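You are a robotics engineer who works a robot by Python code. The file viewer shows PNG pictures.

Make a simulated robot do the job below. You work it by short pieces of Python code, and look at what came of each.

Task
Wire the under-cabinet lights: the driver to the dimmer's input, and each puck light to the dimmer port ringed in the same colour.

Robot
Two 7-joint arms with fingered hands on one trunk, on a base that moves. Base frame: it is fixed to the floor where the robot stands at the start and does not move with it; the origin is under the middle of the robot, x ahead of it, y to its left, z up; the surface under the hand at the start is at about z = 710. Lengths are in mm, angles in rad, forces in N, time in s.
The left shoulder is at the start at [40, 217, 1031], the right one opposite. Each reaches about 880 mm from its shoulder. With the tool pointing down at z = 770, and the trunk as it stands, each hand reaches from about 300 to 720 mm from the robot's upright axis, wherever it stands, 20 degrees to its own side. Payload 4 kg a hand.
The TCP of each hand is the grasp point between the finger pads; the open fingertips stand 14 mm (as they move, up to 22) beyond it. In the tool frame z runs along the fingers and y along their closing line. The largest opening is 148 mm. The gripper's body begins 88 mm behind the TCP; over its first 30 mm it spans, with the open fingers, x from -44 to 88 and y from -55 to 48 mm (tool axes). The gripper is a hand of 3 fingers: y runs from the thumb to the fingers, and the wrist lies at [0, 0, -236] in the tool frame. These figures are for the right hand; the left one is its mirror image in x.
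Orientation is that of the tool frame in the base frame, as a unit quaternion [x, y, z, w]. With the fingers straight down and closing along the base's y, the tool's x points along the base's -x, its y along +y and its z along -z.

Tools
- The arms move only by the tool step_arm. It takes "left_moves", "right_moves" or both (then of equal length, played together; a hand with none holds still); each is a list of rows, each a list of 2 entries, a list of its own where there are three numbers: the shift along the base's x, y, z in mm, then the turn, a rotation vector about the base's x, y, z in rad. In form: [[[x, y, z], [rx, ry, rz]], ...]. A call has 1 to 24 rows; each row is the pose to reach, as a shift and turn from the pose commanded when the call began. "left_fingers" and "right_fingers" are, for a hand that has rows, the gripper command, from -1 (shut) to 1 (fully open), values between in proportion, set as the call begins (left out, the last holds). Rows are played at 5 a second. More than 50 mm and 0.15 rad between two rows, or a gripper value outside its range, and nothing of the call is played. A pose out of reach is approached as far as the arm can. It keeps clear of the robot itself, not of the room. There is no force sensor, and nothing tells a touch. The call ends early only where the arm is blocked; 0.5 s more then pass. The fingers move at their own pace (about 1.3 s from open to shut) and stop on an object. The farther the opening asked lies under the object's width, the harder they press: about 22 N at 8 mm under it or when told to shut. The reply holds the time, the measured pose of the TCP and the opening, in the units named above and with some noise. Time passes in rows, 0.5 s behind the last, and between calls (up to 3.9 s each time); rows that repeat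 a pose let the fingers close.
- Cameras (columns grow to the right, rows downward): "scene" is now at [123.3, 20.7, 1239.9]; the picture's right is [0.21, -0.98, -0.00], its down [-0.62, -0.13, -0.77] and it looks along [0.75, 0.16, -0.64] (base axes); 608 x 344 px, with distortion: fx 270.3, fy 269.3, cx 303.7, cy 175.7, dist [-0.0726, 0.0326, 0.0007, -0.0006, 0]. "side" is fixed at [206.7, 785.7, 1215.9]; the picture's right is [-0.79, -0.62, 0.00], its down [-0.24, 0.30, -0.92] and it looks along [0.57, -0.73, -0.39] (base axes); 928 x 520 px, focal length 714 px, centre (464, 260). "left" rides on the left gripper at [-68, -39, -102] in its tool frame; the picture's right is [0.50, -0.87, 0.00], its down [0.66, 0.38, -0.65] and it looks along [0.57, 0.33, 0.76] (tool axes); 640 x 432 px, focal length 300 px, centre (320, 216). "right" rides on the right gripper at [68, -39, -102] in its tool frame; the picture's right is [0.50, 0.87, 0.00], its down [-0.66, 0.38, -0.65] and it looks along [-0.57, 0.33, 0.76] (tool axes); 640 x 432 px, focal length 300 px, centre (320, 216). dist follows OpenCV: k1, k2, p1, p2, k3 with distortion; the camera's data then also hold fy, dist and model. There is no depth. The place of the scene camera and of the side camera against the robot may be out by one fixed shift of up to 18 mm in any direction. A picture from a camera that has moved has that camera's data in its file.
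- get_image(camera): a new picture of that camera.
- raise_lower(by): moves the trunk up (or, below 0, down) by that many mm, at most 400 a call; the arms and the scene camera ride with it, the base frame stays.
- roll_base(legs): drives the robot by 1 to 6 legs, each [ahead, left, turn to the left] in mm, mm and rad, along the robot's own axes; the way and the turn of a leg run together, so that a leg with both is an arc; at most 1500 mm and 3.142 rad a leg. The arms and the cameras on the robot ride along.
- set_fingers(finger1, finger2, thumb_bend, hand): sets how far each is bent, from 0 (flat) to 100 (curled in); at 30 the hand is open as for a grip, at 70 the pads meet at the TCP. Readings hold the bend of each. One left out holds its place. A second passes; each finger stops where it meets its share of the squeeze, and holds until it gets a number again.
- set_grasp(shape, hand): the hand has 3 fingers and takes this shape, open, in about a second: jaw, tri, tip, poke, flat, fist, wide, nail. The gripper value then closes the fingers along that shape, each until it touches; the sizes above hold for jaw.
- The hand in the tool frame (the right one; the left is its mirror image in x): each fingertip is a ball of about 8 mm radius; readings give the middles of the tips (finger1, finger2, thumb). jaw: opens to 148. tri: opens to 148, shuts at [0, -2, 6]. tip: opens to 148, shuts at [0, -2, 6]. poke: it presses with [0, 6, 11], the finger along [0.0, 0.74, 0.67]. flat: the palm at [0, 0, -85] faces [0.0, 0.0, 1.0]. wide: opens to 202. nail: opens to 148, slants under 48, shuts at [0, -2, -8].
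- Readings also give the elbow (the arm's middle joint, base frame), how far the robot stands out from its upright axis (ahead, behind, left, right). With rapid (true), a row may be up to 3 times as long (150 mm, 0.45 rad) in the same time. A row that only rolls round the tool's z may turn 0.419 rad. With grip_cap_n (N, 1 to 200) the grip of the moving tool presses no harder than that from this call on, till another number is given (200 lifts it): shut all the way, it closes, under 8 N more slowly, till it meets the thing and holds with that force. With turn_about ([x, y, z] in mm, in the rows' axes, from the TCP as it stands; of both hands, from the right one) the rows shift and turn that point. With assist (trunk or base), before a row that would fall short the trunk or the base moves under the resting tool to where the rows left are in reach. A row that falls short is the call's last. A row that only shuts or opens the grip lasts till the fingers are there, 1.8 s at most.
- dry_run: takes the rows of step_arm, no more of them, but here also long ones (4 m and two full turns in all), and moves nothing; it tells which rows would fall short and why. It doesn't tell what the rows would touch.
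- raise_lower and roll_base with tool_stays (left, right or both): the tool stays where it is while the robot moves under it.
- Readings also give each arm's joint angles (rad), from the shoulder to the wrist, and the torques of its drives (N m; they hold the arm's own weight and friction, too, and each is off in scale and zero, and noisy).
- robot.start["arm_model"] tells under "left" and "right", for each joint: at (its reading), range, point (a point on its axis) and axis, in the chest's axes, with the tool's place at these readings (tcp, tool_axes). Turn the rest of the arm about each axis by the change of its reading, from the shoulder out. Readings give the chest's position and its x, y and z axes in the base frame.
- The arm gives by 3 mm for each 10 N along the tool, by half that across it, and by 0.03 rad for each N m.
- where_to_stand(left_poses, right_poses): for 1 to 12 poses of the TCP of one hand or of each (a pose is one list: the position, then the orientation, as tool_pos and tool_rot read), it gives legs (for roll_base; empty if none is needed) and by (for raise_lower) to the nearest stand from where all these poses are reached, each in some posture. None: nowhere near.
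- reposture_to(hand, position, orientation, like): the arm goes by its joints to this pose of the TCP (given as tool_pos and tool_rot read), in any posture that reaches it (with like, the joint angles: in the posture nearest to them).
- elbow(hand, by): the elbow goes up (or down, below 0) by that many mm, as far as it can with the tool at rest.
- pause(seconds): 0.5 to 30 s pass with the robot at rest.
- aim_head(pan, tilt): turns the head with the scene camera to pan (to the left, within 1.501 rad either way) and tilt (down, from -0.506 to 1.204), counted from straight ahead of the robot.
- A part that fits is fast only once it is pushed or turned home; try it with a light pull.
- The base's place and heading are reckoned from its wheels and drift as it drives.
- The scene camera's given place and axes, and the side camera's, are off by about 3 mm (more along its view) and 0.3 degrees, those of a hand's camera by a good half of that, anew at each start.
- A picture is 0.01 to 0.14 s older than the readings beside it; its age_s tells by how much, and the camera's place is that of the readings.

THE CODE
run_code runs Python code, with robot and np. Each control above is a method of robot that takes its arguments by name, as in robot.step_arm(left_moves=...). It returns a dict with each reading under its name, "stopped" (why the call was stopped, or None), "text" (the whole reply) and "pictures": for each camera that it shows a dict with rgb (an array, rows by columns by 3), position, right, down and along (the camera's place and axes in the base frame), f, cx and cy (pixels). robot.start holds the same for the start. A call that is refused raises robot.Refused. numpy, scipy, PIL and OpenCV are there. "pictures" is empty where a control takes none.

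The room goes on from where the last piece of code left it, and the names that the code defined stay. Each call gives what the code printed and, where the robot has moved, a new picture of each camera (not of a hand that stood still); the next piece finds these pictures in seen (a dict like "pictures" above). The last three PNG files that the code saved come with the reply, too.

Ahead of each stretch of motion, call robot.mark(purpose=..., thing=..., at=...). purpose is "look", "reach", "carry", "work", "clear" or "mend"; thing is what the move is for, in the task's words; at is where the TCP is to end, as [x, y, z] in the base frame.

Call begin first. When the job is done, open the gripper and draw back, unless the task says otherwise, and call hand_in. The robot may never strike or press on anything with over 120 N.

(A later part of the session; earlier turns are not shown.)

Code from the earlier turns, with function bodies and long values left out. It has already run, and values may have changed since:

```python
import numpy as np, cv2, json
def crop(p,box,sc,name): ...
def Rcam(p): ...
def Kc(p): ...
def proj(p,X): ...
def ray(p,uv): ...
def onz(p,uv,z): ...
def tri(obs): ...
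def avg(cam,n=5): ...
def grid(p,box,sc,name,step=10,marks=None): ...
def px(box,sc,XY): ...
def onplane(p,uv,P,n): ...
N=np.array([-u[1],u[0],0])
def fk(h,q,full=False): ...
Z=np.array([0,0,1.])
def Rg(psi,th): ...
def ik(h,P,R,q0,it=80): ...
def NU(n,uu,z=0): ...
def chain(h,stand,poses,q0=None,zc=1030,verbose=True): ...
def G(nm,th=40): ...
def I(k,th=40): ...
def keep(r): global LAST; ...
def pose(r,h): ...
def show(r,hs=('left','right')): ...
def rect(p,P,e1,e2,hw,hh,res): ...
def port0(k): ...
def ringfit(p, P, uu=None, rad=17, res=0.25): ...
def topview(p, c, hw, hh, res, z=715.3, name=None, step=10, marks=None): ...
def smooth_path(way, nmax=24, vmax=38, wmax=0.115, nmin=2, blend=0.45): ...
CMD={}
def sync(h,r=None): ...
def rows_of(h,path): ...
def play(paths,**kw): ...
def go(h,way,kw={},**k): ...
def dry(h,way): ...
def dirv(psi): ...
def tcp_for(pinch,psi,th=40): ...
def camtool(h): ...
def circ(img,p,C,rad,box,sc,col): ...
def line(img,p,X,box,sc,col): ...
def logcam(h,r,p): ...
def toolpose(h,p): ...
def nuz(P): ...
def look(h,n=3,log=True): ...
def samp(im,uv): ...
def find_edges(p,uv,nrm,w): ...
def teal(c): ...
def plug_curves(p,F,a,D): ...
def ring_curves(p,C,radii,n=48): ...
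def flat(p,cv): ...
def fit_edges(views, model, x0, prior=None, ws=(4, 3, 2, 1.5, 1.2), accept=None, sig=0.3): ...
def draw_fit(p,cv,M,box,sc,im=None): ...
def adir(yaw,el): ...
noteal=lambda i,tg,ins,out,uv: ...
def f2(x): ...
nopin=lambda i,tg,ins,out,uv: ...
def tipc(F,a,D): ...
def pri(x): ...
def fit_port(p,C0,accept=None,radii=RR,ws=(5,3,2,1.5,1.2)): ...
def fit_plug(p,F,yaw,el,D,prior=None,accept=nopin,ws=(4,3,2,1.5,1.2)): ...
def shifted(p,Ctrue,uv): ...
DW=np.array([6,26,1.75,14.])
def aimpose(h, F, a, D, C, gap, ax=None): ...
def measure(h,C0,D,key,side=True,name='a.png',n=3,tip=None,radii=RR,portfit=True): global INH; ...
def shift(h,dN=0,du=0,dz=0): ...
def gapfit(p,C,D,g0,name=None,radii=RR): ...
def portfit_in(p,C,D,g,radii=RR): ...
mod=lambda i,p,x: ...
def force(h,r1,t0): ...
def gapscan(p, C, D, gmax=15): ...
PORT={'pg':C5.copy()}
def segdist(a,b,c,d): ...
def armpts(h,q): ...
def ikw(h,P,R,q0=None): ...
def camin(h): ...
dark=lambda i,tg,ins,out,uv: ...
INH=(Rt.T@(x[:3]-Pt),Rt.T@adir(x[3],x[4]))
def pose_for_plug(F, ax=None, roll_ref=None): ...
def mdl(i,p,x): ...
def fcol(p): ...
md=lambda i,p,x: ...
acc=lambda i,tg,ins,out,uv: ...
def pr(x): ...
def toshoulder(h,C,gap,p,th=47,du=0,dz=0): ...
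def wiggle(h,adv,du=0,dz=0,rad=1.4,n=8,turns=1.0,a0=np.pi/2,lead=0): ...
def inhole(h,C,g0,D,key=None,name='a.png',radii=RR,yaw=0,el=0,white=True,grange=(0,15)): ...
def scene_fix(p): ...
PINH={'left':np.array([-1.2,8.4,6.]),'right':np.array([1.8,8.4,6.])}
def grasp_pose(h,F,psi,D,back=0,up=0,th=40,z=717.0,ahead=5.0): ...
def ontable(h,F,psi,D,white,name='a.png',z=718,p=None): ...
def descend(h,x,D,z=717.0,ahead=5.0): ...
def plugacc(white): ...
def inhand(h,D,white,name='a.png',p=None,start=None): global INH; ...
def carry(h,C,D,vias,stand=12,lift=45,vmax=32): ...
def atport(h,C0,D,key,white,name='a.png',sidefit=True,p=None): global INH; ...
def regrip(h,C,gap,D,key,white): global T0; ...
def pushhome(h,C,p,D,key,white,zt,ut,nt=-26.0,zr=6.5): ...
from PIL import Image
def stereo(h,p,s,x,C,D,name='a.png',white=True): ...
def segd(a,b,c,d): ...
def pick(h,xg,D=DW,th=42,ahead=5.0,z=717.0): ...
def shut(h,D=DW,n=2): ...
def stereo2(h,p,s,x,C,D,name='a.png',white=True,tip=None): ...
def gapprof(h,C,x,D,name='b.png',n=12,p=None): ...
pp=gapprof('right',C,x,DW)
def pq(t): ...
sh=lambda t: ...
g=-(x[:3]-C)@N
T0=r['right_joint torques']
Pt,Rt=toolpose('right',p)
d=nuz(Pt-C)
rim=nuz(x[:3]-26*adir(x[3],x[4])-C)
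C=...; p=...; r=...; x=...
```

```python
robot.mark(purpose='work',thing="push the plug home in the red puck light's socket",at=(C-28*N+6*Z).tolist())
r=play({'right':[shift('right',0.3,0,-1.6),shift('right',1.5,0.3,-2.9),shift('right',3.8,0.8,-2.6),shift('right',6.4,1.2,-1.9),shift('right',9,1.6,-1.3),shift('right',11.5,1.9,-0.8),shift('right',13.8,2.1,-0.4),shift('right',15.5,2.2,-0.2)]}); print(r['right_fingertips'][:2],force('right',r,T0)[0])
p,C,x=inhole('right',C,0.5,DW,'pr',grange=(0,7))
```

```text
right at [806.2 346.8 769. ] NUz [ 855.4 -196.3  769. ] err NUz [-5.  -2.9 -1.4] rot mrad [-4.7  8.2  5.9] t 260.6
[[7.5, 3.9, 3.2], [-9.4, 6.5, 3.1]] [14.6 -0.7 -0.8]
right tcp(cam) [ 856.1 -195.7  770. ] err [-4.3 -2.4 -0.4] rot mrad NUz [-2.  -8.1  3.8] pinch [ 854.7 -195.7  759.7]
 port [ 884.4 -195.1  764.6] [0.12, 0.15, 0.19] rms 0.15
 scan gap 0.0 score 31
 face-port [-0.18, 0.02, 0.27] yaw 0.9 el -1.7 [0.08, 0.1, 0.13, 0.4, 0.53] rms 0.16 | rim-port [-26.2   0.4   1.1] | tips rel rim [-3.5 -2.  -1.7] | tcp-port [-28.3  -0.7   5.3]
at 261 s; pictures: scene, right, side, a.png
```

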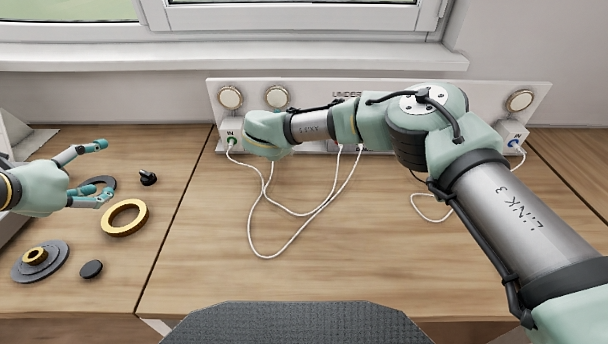

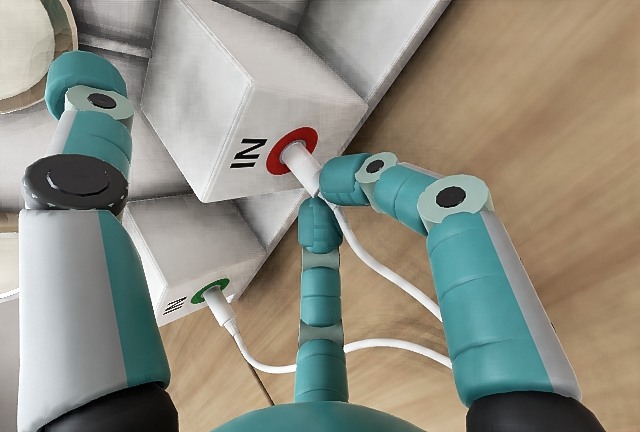

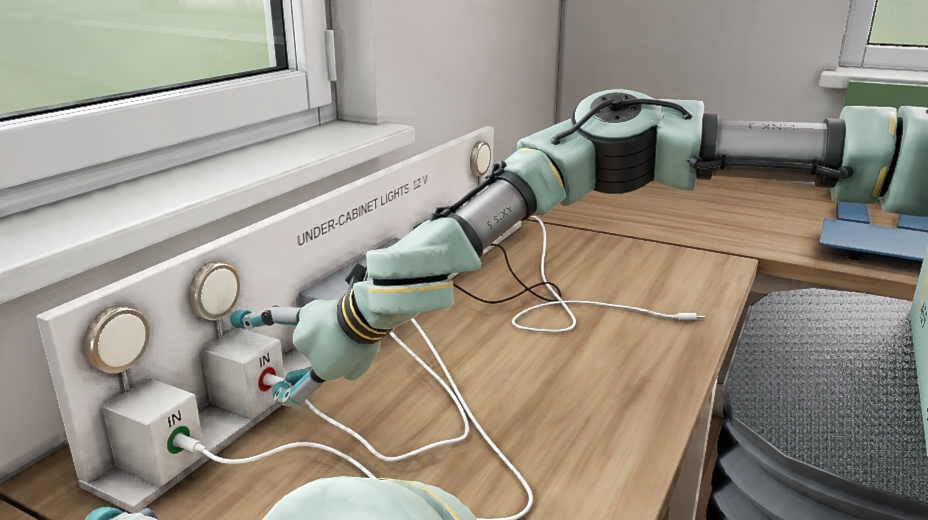

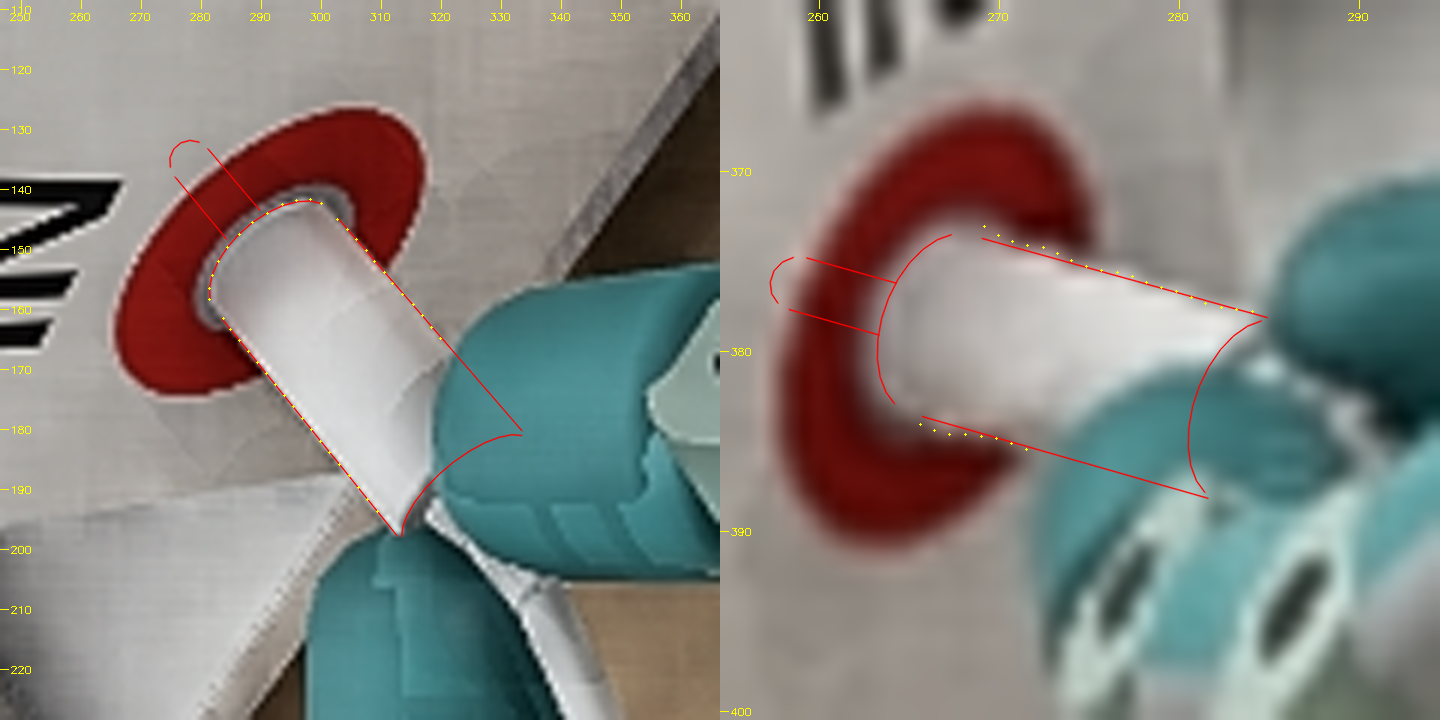

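```python
robot.mark(purpose='clear',thing="plug in the red puck light's socket",at=(CMD['right'][0]+NU(-10,0,55)).tolist())
r=keep(robot.set_fingers(finger1=63.5,finger2=63.5,hand='right'))
p,C,x=inhole('right',C,0.4,DW,'pr',grange=(0,2))
PORT['pr']=C.copy()
ppr=gapprof('right',C,x,DW)
ps=scene_fix(avg('scene',8))
s=avg('side',8); grid(s,(490,270,720,345),6,'c.png');
```

```text
right tcp(cam) [ 862.1 -194.2  770.6] err [ 1.7 -0.9  0.2] rot mrad NUz [-1.7 -2.8  2.7] pinch [ 860.8 -194.2  760.4]
 port [ 884.6 -195.   765. ] [0.11, 0.15, 0.19] rms 0.12
 scan gap 0.0 score 31
 face-port [-0.14, 0.05, 0.08] yaw 0.8 el -0.8 [0.07, 0.1, 0.13, 0.35, 0.51] rms 0.16 | rim-port [-26.1   0.4   0.5] | tips rel rim [ 0.8 -0.3 -7.1] | tcp-port [-22.5   0.8   5.6]
 g   : -4.0 -3.7 -3.4 -3.1 -2.8 -2.5 -2.2 -1.9 -1.6 -1.3 -1.0 -0.7 -0.4 -0.1  0.2  0.5  0.8  1.1  1.4  1.7  2.0  2.3  2.6  2.9  3.2  3.5  3.8
 lum :   55   53   52   51   50   49   47   42   35   45   80  102  101  120  151  150  131  128  133  138  141  143  146  149  151  153  156
 steepest rise at gap -1.00
at 262 s; pictures: scene, right, side, a.png, b.png, c.png
```

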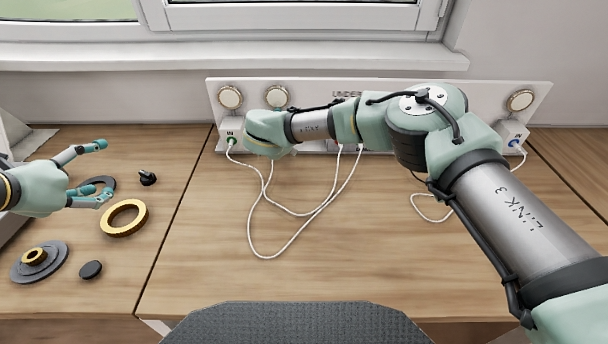

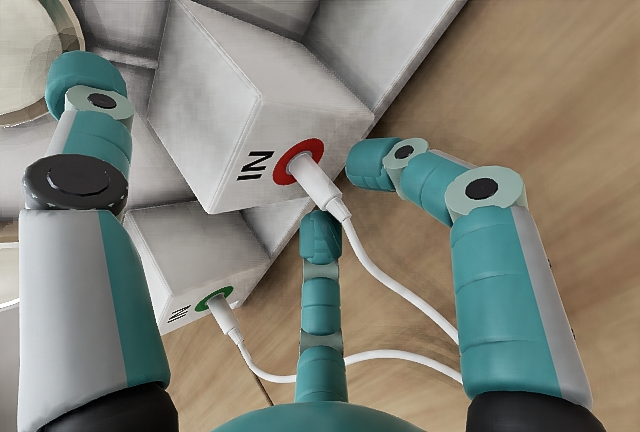

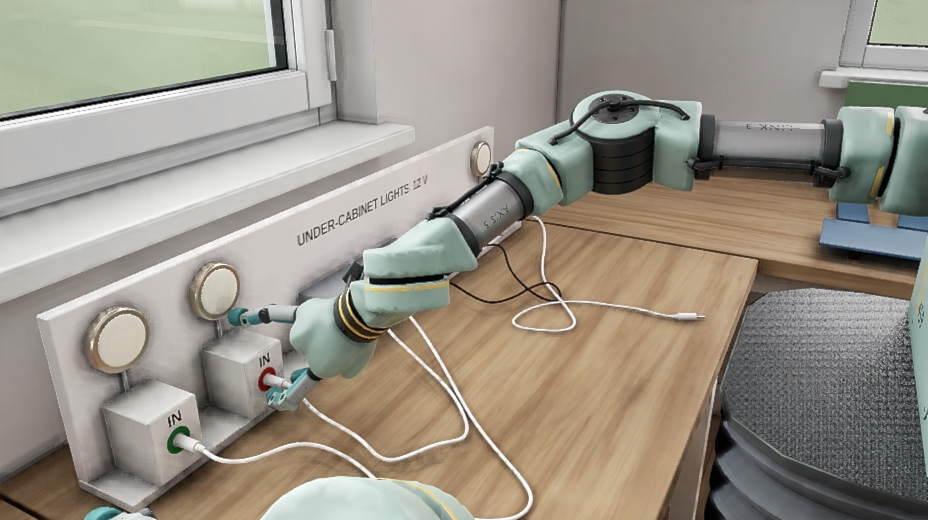

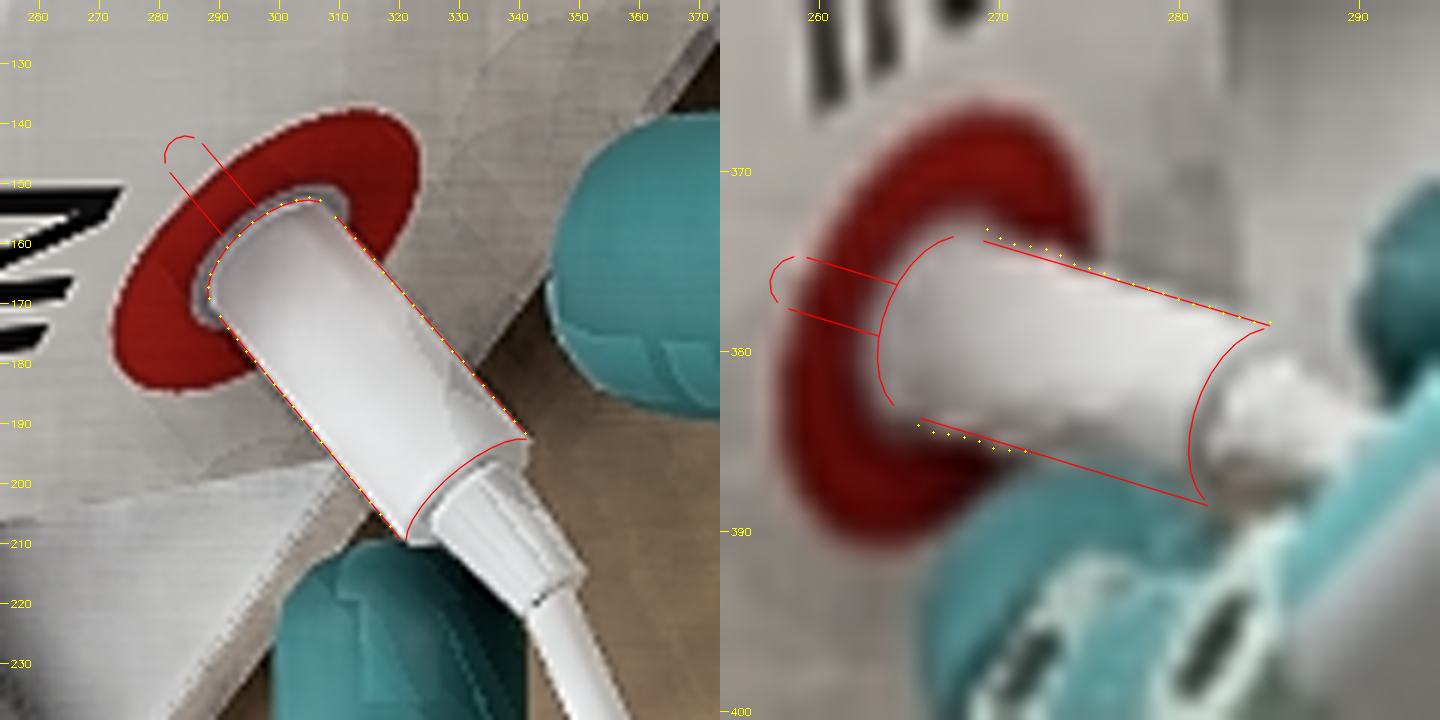

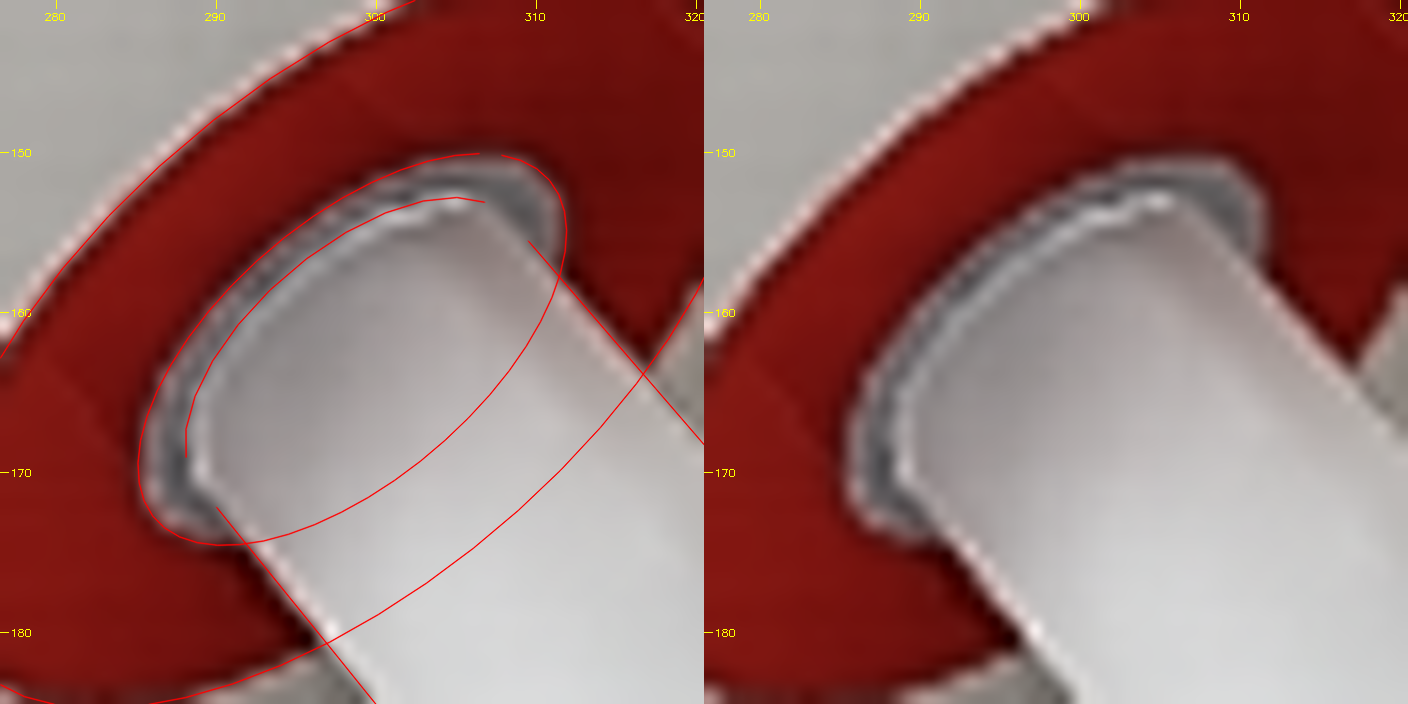

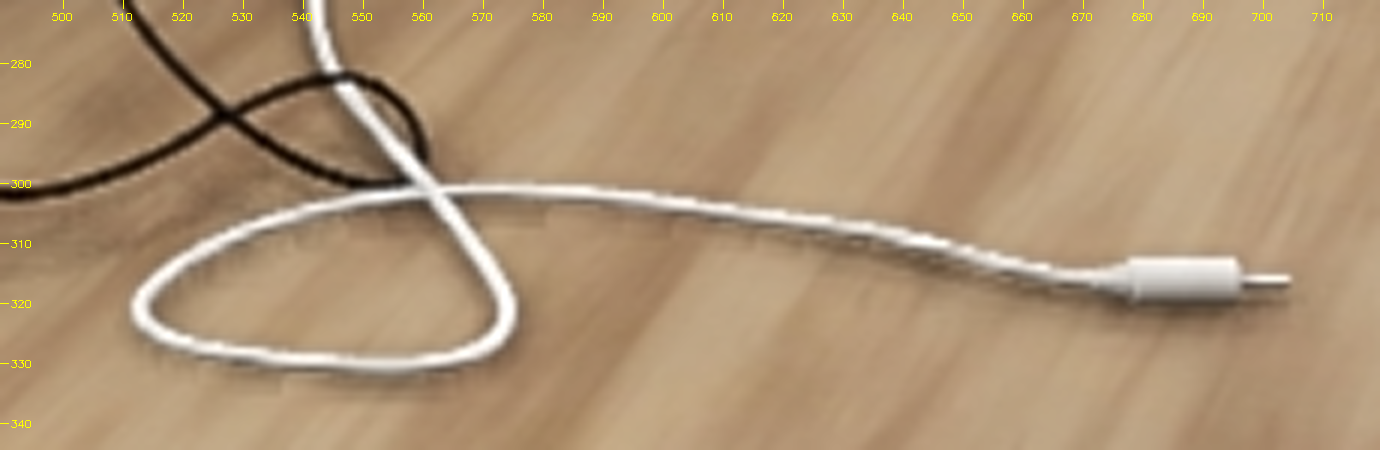

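```python
def rearprof(p,C,D=DW):
    im=p['rgb'].astype(np.float32); gs=np.arange(-2.4,3.01,0.3); L=[]
    for g in gs:
        X=[c for c in plug_curves(p,C-g*N,N,D) if c[0]=='rear'][0][1][2:10]
        L.append(samp(im,proj(p,X)[None])[0].mean())
    print(' g  :',' '.join('%4.1f'%g for g in gs)); print(' lum:',' '.join('%4.0f'%v for v in L))
    c=proj(p,C-26*N).round().astype(int); box=(c[0]-22,c[1]-22,c[0]+22,c[1]+22)
    return draw_fit(p,[c_ for c_ in plug_curves(p,C,N,D) if c_[0] in('rear','body')],None,box,16)
Image.fromarray(np.hstack([rearprof(pp,PORT['pb']),rearprof(ppr,PORT['pr'])])).save('a.png')
```

```text
g  : -2.4 -2.1 -1.8 -1.5 -1.2 -0.9 -0.6 -0.3 -0.0  0.3  0.6  0.9  1.2  1.5  1.8  2.1  2.4  2.7  3.0
 lum:  181  181  182  182  180  181  185  185  181  167  155  152  156  160  166  167  157  147  144
 g  : -2.4 -2.1 -1.8 -1.5 -1.2 -0.9 -0.6 -0.3 -0.0  0.3  0.6  0.9  1.2  1.5  1.8  2.1  2.4  2.7  3.0
 lum:  206  206  206  207  208  206  199  187  171  146  148  180  188  180  183  176  164  155  157
at 262 s; pictures: a.png
```

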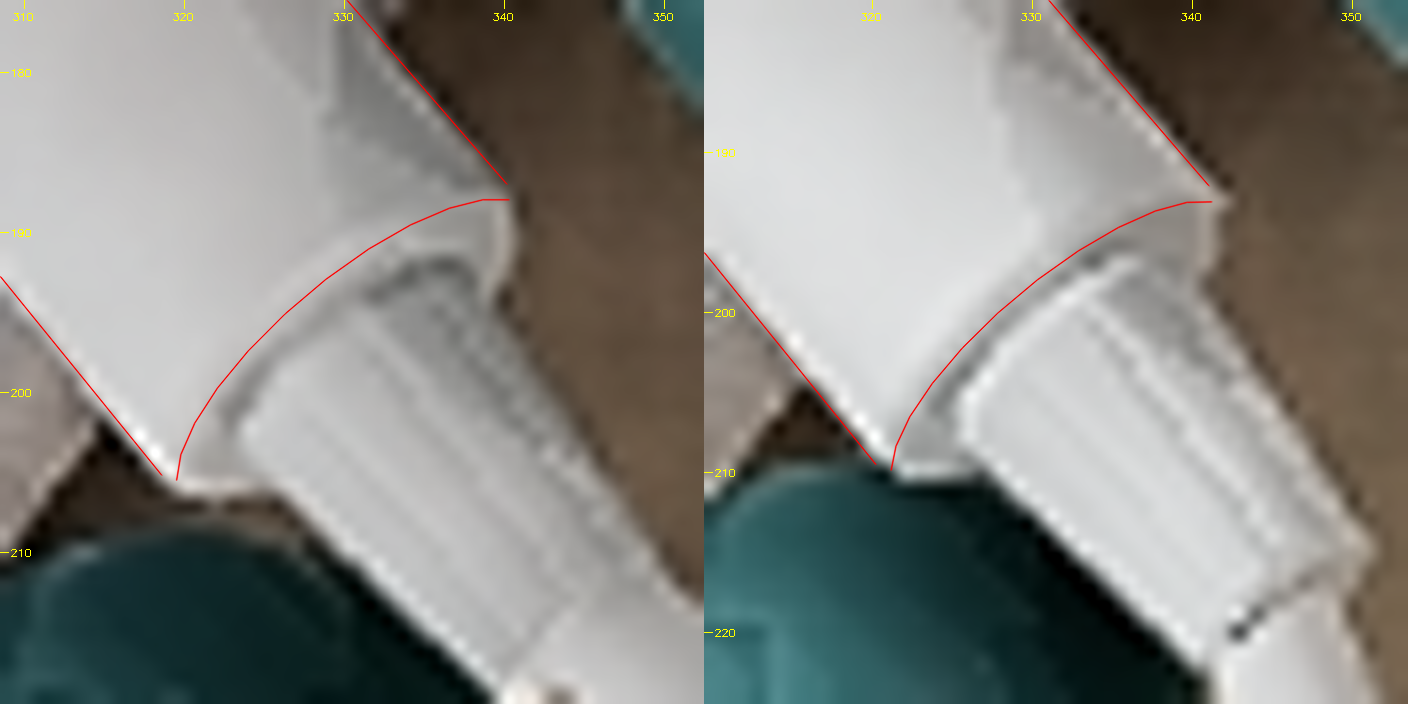

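```python
FB2=NU(488,289,717); psB2=-143
pre=grasp_pose('right',FB2,psB2,DW,35,35,th=42)
robot.mark(purpose='reach',thing="loose plug of the long cable, for the dimmer's blue port",at=grasp_pose('right',FB2,psB2,DW,th=42)[0].tolist())
way=[shift('right',-12,0,58),tcp_for(NU(720,-30,850),-30,45),tcp_for(NU(590,190,820),-112,42),pre]
pth=smooth_path([CMD['right']]+way,vmax=42,wmax=0.14); print(len(pth))
rr=robot.dry_run(right_moves=rows_of('right',pth[:24])); print(rr['text'])
if 'every row is in reach' in rr['text']:
    r=play({'right':pth})
    p=look('right',4)
    xg=ontable('right',FB2,psB2,DW,True,p=p)
```

```text
23
every row is in reach
right fingertips at the last pose, as now bent (base frame): [[568.0, -148.0, 751.0], [591.0, -177.0, 750.0], [522.0, -205.0, 816.0]]
right at [ 575.9 -162.2  762.9] NUz [537.4 263.1 762.9] err NUz [ 0.5 -3.4  0.8] rot mrad [-2.8 -3.7 -1.5] t 267.2
right tcp(cam) [538.1 264.2 764.2] err [ 1.2 -2.3  2.1] rot mrad NUz [-1.1  1.4 -0.9] pinch [540.1 263.2 754.1]
 plug [485.6 288.8 719.6] [-143.85, 0.77] [0.16, 0.35, 0.43, 0.28, 0.48] rms 0.16 n 62
at 267 s; pictures: scene, right, side, a.png
```

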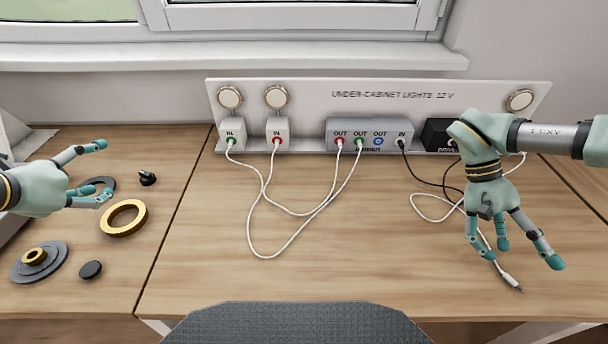

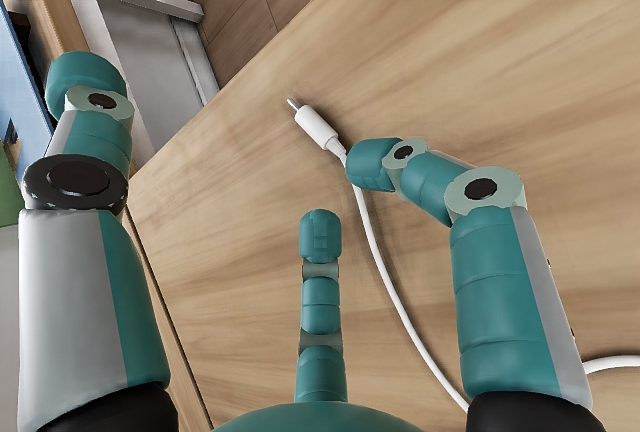

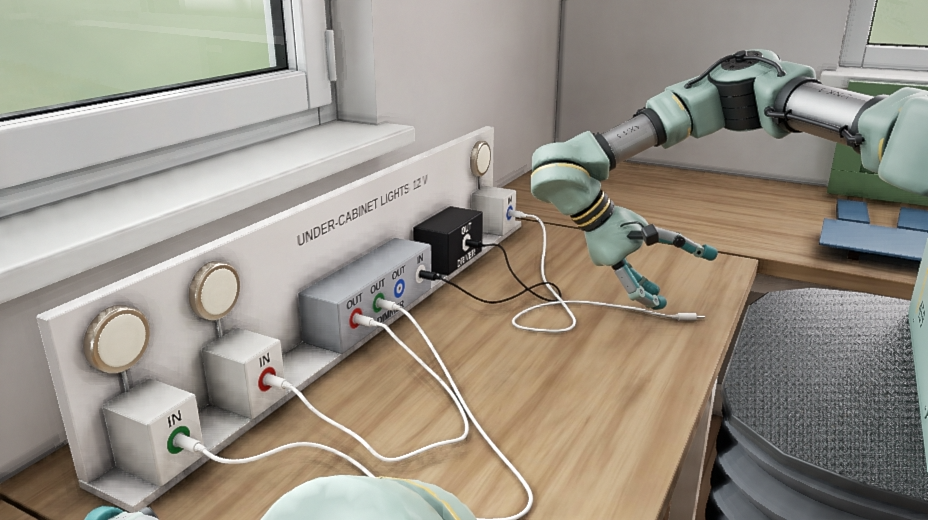

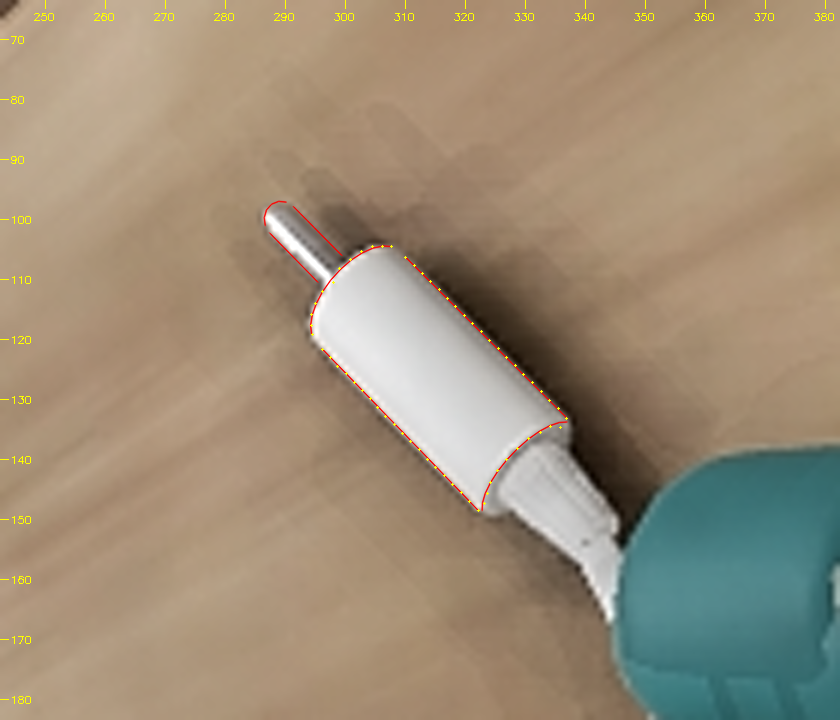

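```python
h='right'; off=NU(1.2,-1.6,0)
w1=grasp_pose(h,xg[:3]-off,xg[3],DW,4,14,th=42,ahead=4.5); w2=grasp_pose(h,xg[:3]-off,xg[3],DW,th=42,ahead=4.5)
r=go(h,[w1,w2],vmax=15)
p=look(h,3); xg2=ontable(h,xg[:3],xg[3],DW,True,p=p,name='b.png')
Pt,Rt=toolpose(h,p); d=dirv(xg2[3]); l=dirv(xg2[3]+90); pin=Pt+Rt@PINH[h]-xg2[:3]; e=(pin@d,pin@l,pin[2]); print(e)
if abs(e[0]+21.8)<2.2 and abs(e[1])<2.5 and e[2]<2.0: p,x,M=shut('right')
```

```text
right at [ 546.7 -187.1  730.3] NUz [504.2 282.3 730.3] err NUz [ 1.6 -1.3  3.2] rot mrad [-1.8 -2.5  5. ] t 269.1
right tcp(cam) [503.8 282.5 729.2] err [ 1.3 -1.1  2.1] rot mrad NUz [-3.6 -0.9  5.9] pinch [505.8 281.6 719.1]
 plug [485.6 288.5 718.8] [-143.03, 0.02] [0.09, 0.27, 0.32, 0.41, 0.56] rms 0.16 n 52
(np.float64(-21.15437715040277), np.float64(1.1097545512473939), np.float64(0.3035708505833554))
[[11.9, 6.1, 5.0], [-11.1, 5.8, 3.3]] [68.0, 69.0, 30.0]
[[11.1, 3.1, 3.5], [-10.2, 2.2, 2.6]] [69.0, 71.0, 30.0]
right tcp(cam) [503.4 282.3 728.1] err [ 0.9 -1.3  1. ] rot mrad NUz [-2.7  0.6  4.9] pinch [505.4 281.4 718. ]
 plug [483.5 289.8 725.4] dyaw 5.7 del 2.4 [0.16, 0.53, 0.54, 0.82, 1.12] rms 0.27 inhand [  2.1 -13.9  16.2] tips behind face 20.8 above 0.3 col 312.5
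at 272 s; pictures: scene, right, side, b.png, a.png
```

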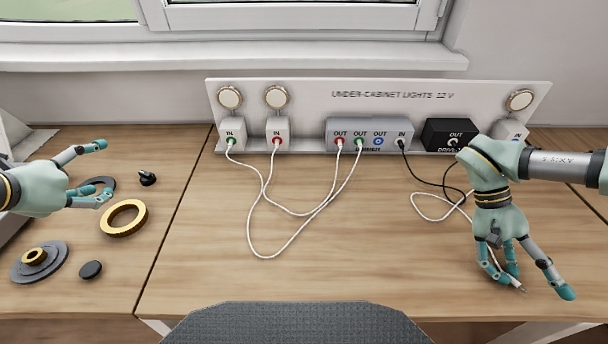

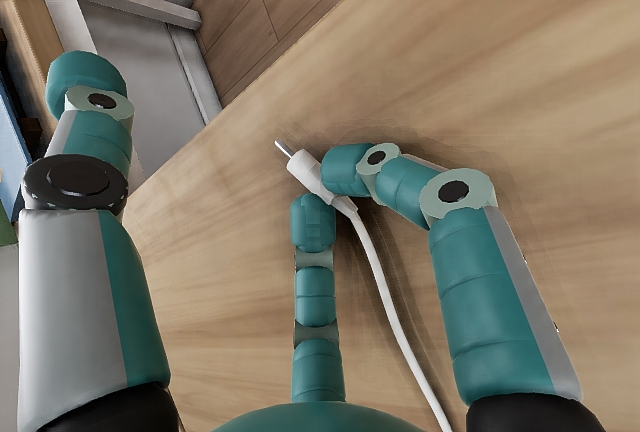

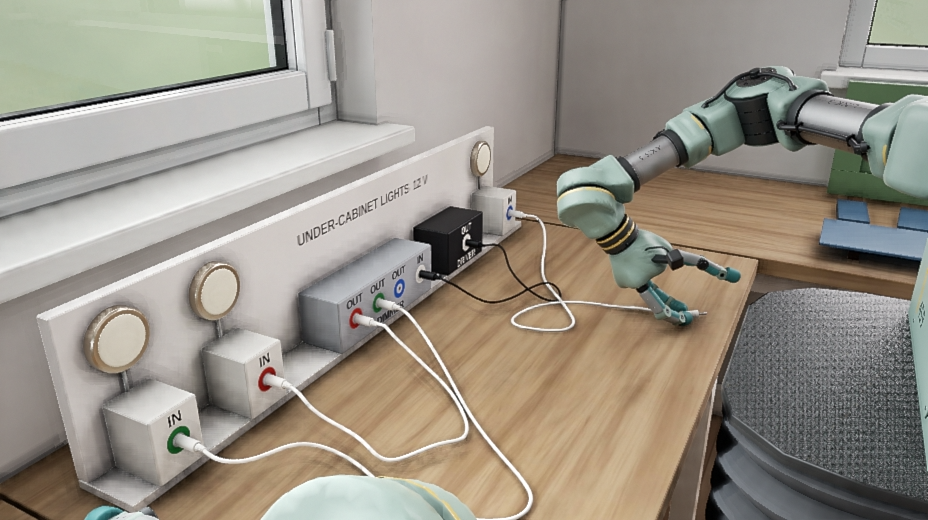

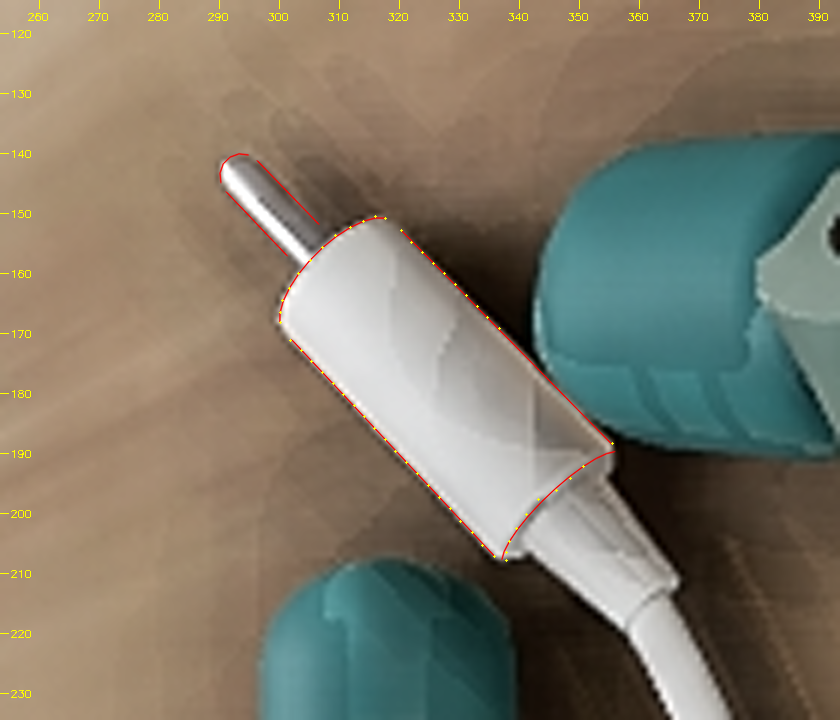

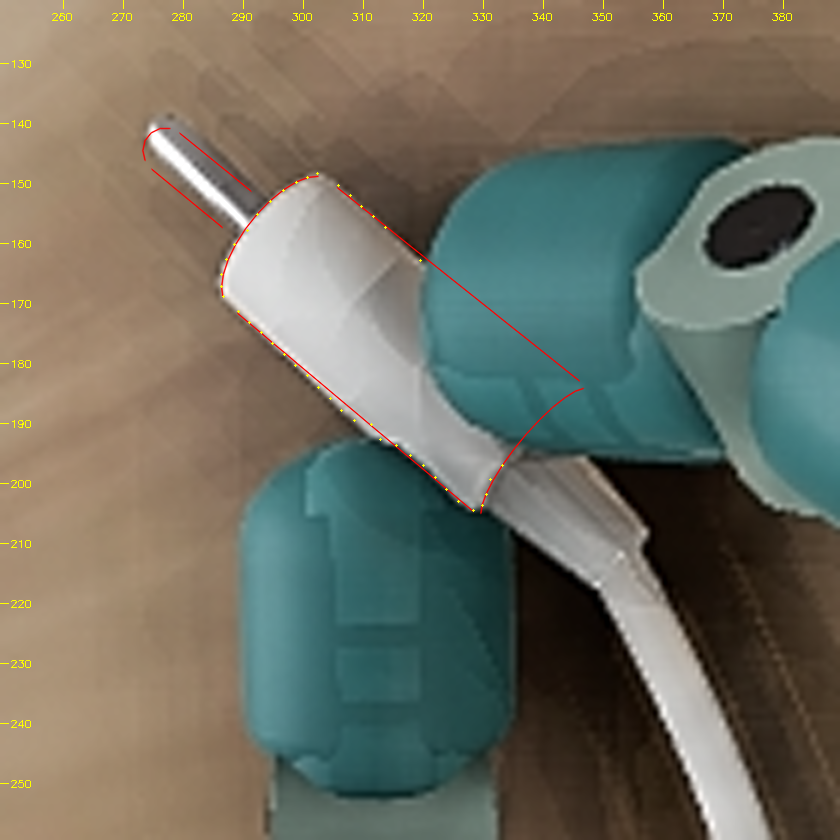

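```python
Cdb=NU(883.5,90.5,764.3)
F=Cdb-N*(13+14); end=pose_for_plug(F)
way=[(CMD['right'][0]+NU(8,0,52),CMD['right'][1]),tcp_for(NU(575,265,870),-98,42),tcp_for(NU(665,185,905),-35,42),pose_for_plug(F-N*75+Z*45)]
pth=smooth_path([CMD['right']]+way,vmax=32,wmax=0.13); print(len(pth))
idx=np.linspace(0,len(pth)-1,min(len(pth),24)).round().astype(int)
rr=robot.dry_run(right_moves=rows_of('right',[pth[i] for i in idx])); print(rr['text'])
if 'every row is in reach' in rr['text']:
    robot.mark(purpose='carry',thing="last plug of the long cable to the dimmer's blue port",at=end[0].tolist())
    r=play({'right':pth})
    p,x,M=inhand('right',DW,True,start=INH)
    p,x,M=inhand('right',DW,True,start=INH,p=p)
```

```text
23
every row is in reach
right fingertips at the last pose, as now bent (base frame): [[765.0, 42.0, 808.0], [763.0, 63.0, 811.0], [836.0, 59.0, 862.0]]
right at [764.6  52.4 813.6] NUz [761.6  85.9 813.6] err NUz [ 0.6 -0.5 -0. ] rot mrad [ 0.9  5.2 -0.1] t 277.6
right tcp(cam) [760.3  84.9 815.2] err [-0.6 -1.4  1.5] rot mrad NUz [ 0.8 -5.2 -0.3] pinch [757.3  84.7 805.3]
 plug [780.6  88.6 810.8] dyaw 1.6 del 1.4 [0.31, 0.33, 0.51, 0.76, 1.04] rms 0.26 inhand [  1.7 -13.7  15.9] tips behind face 20.2 above 0.9 col 313.5
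 plug [780.5  88.7 810.9] dyaw 0.2 del -0.1 [0.32, 0.33, 0.52, 0.77, 1.05] rms 0.27 inhand [  1.7 -13.7  15.8] tips behind face 20.1 above 0.8 col 313.5
at 278 s; pictures: scene, right, side, a.png
```

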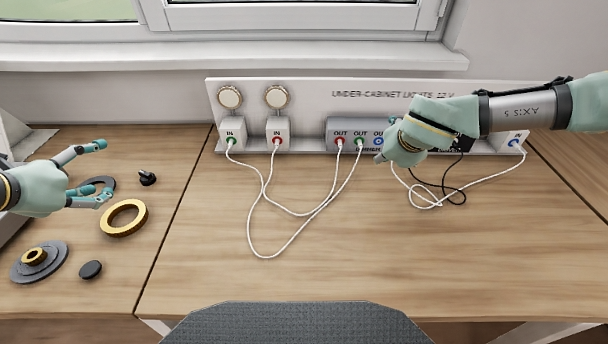

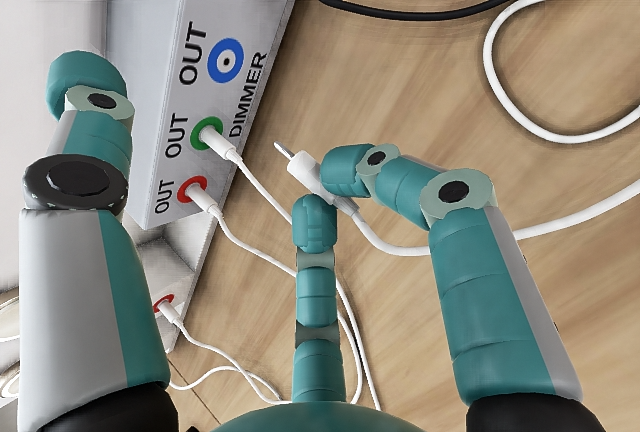

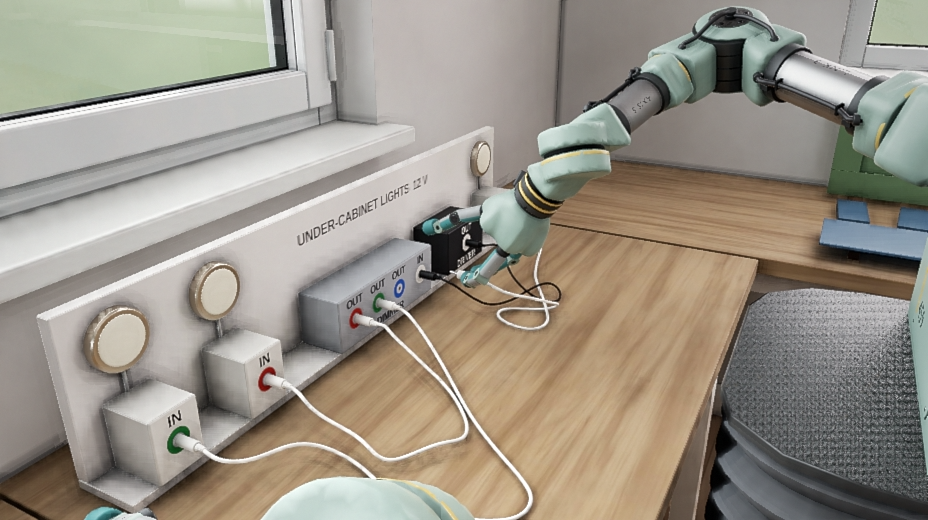

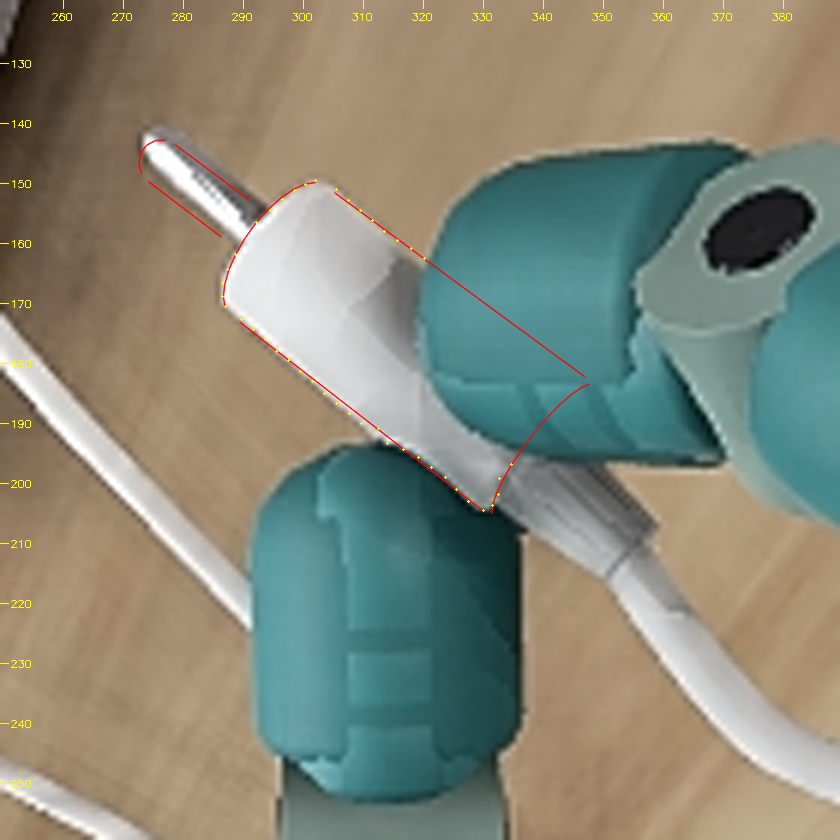

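```python
def plugacc(white):
    if white: return lambda i,tg,ins,out,uv:nopin(i,tg,ins,out,uv)&(ins.mean(1)>95)&(np.ptp(ins,axis=1)<25)&~((tg=='body')&(uv[:,1]>190))
    return lambda i,tg,ins,out,uv:nopin(i,tg,ins,out,uv)&(ins.mean(1)<62)&((out.mean(1)>ins.mean(1)+10)|(tg=='rear'))
for k in range(3): p,x,M=inhand('right',DW,True,start=INH,p=p,name='c.png')
C1_,_,_=ringfit(p,Cdb,res=0.4); xc,sdc,Mc,rmc=fit_port(p,C1_); print(nuz(xc[:3]),rmc)
if np.linalg.norm(xc[:3]-Cdb)<6: Cdb=(xc[:3]+Cdb)/2
end=pose_for_plug(Cdb-N*(13+14))
print(nuz(end[0]+end[1]@np.array([0.7,-87.3,4.4])))
r=go('right',[pose_for_plug(Cdb-N*62+Z*6),end],vmax=24)
p,s,x,C=atport('right',Cdb,DW,'db',True,name='b.png')
x3,Cn=stereo2('right',p,s,x,C,DW)
```

```text
plug [780.6  89.1 811.2] dyaw -5.0 del 2.7 [0.29, 0.3, 0.44, 0.93, 1.14] rms 0.18 inhand [  2.2 -14.   15.6] tips behind face 20.5 above 1.4 col 313.5
 plug [780.8  89.  811. ] dyaw -0.6 del 0.7 [0.29, 0.29, 0.43, 0.94, 1.19] rms 0.18 inhand [  2.  -14.   15.9] tips behind face 20.6 above 1.9 col 313.5
 plug [780.9  89.  811. ] dyaw -0.1 del 0.1 [0.29, 0.29, 0.43, 0.95, 1.19] rms 0.17 inhand [  2. -14.  16.] tips behind face 20.7 above 2.0 col 313.5
[882.3  88.9 765.9] 0.13257083527373054
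[911.2  89.9 814.5]
right at [838.5  65.1 770.8] NUz [836.5  86.7 770.8] err NUz [ 1.1 -0.4 -0.1] rot mrad [-4.5  2.2  4.3] t 279.2
right tcp(cam) [835.   86.2 771.1] err [-0.5 -0.9  0.2] rot mrad NUz [-2.9 -3.5  3.2] pinch [831.2  86.1 761.5]
 plug [855.6  88.1 764. ] dyaw 1.3 del -2.7 [0.26, 0.34, 0.53, 0.92, 1.07] rms 0.15 inhand [  1.3 -13.5  17.1] tips behind face 20.9 above 2.2 col 314.0
 port [883.   89.4 765.1] [0.12, 0.15, 0.22, 0.02] rms 0.13 | mono tip-port [-13.43, -1.7, -1.84] yaw 1.5 el -2.9
 stereo2 tip-port [-13.49, -1.78, -1.71] yaw 2.1 el -3.1 delta -0.3 scale -0.000 [0.27, 0.39, 0.6, 0.88, 1.15, 0.84, 0.01] rms 0.14 [34, 13]
at 279 s; pictures: scene, right, side, c.png, b.png, a.png
```

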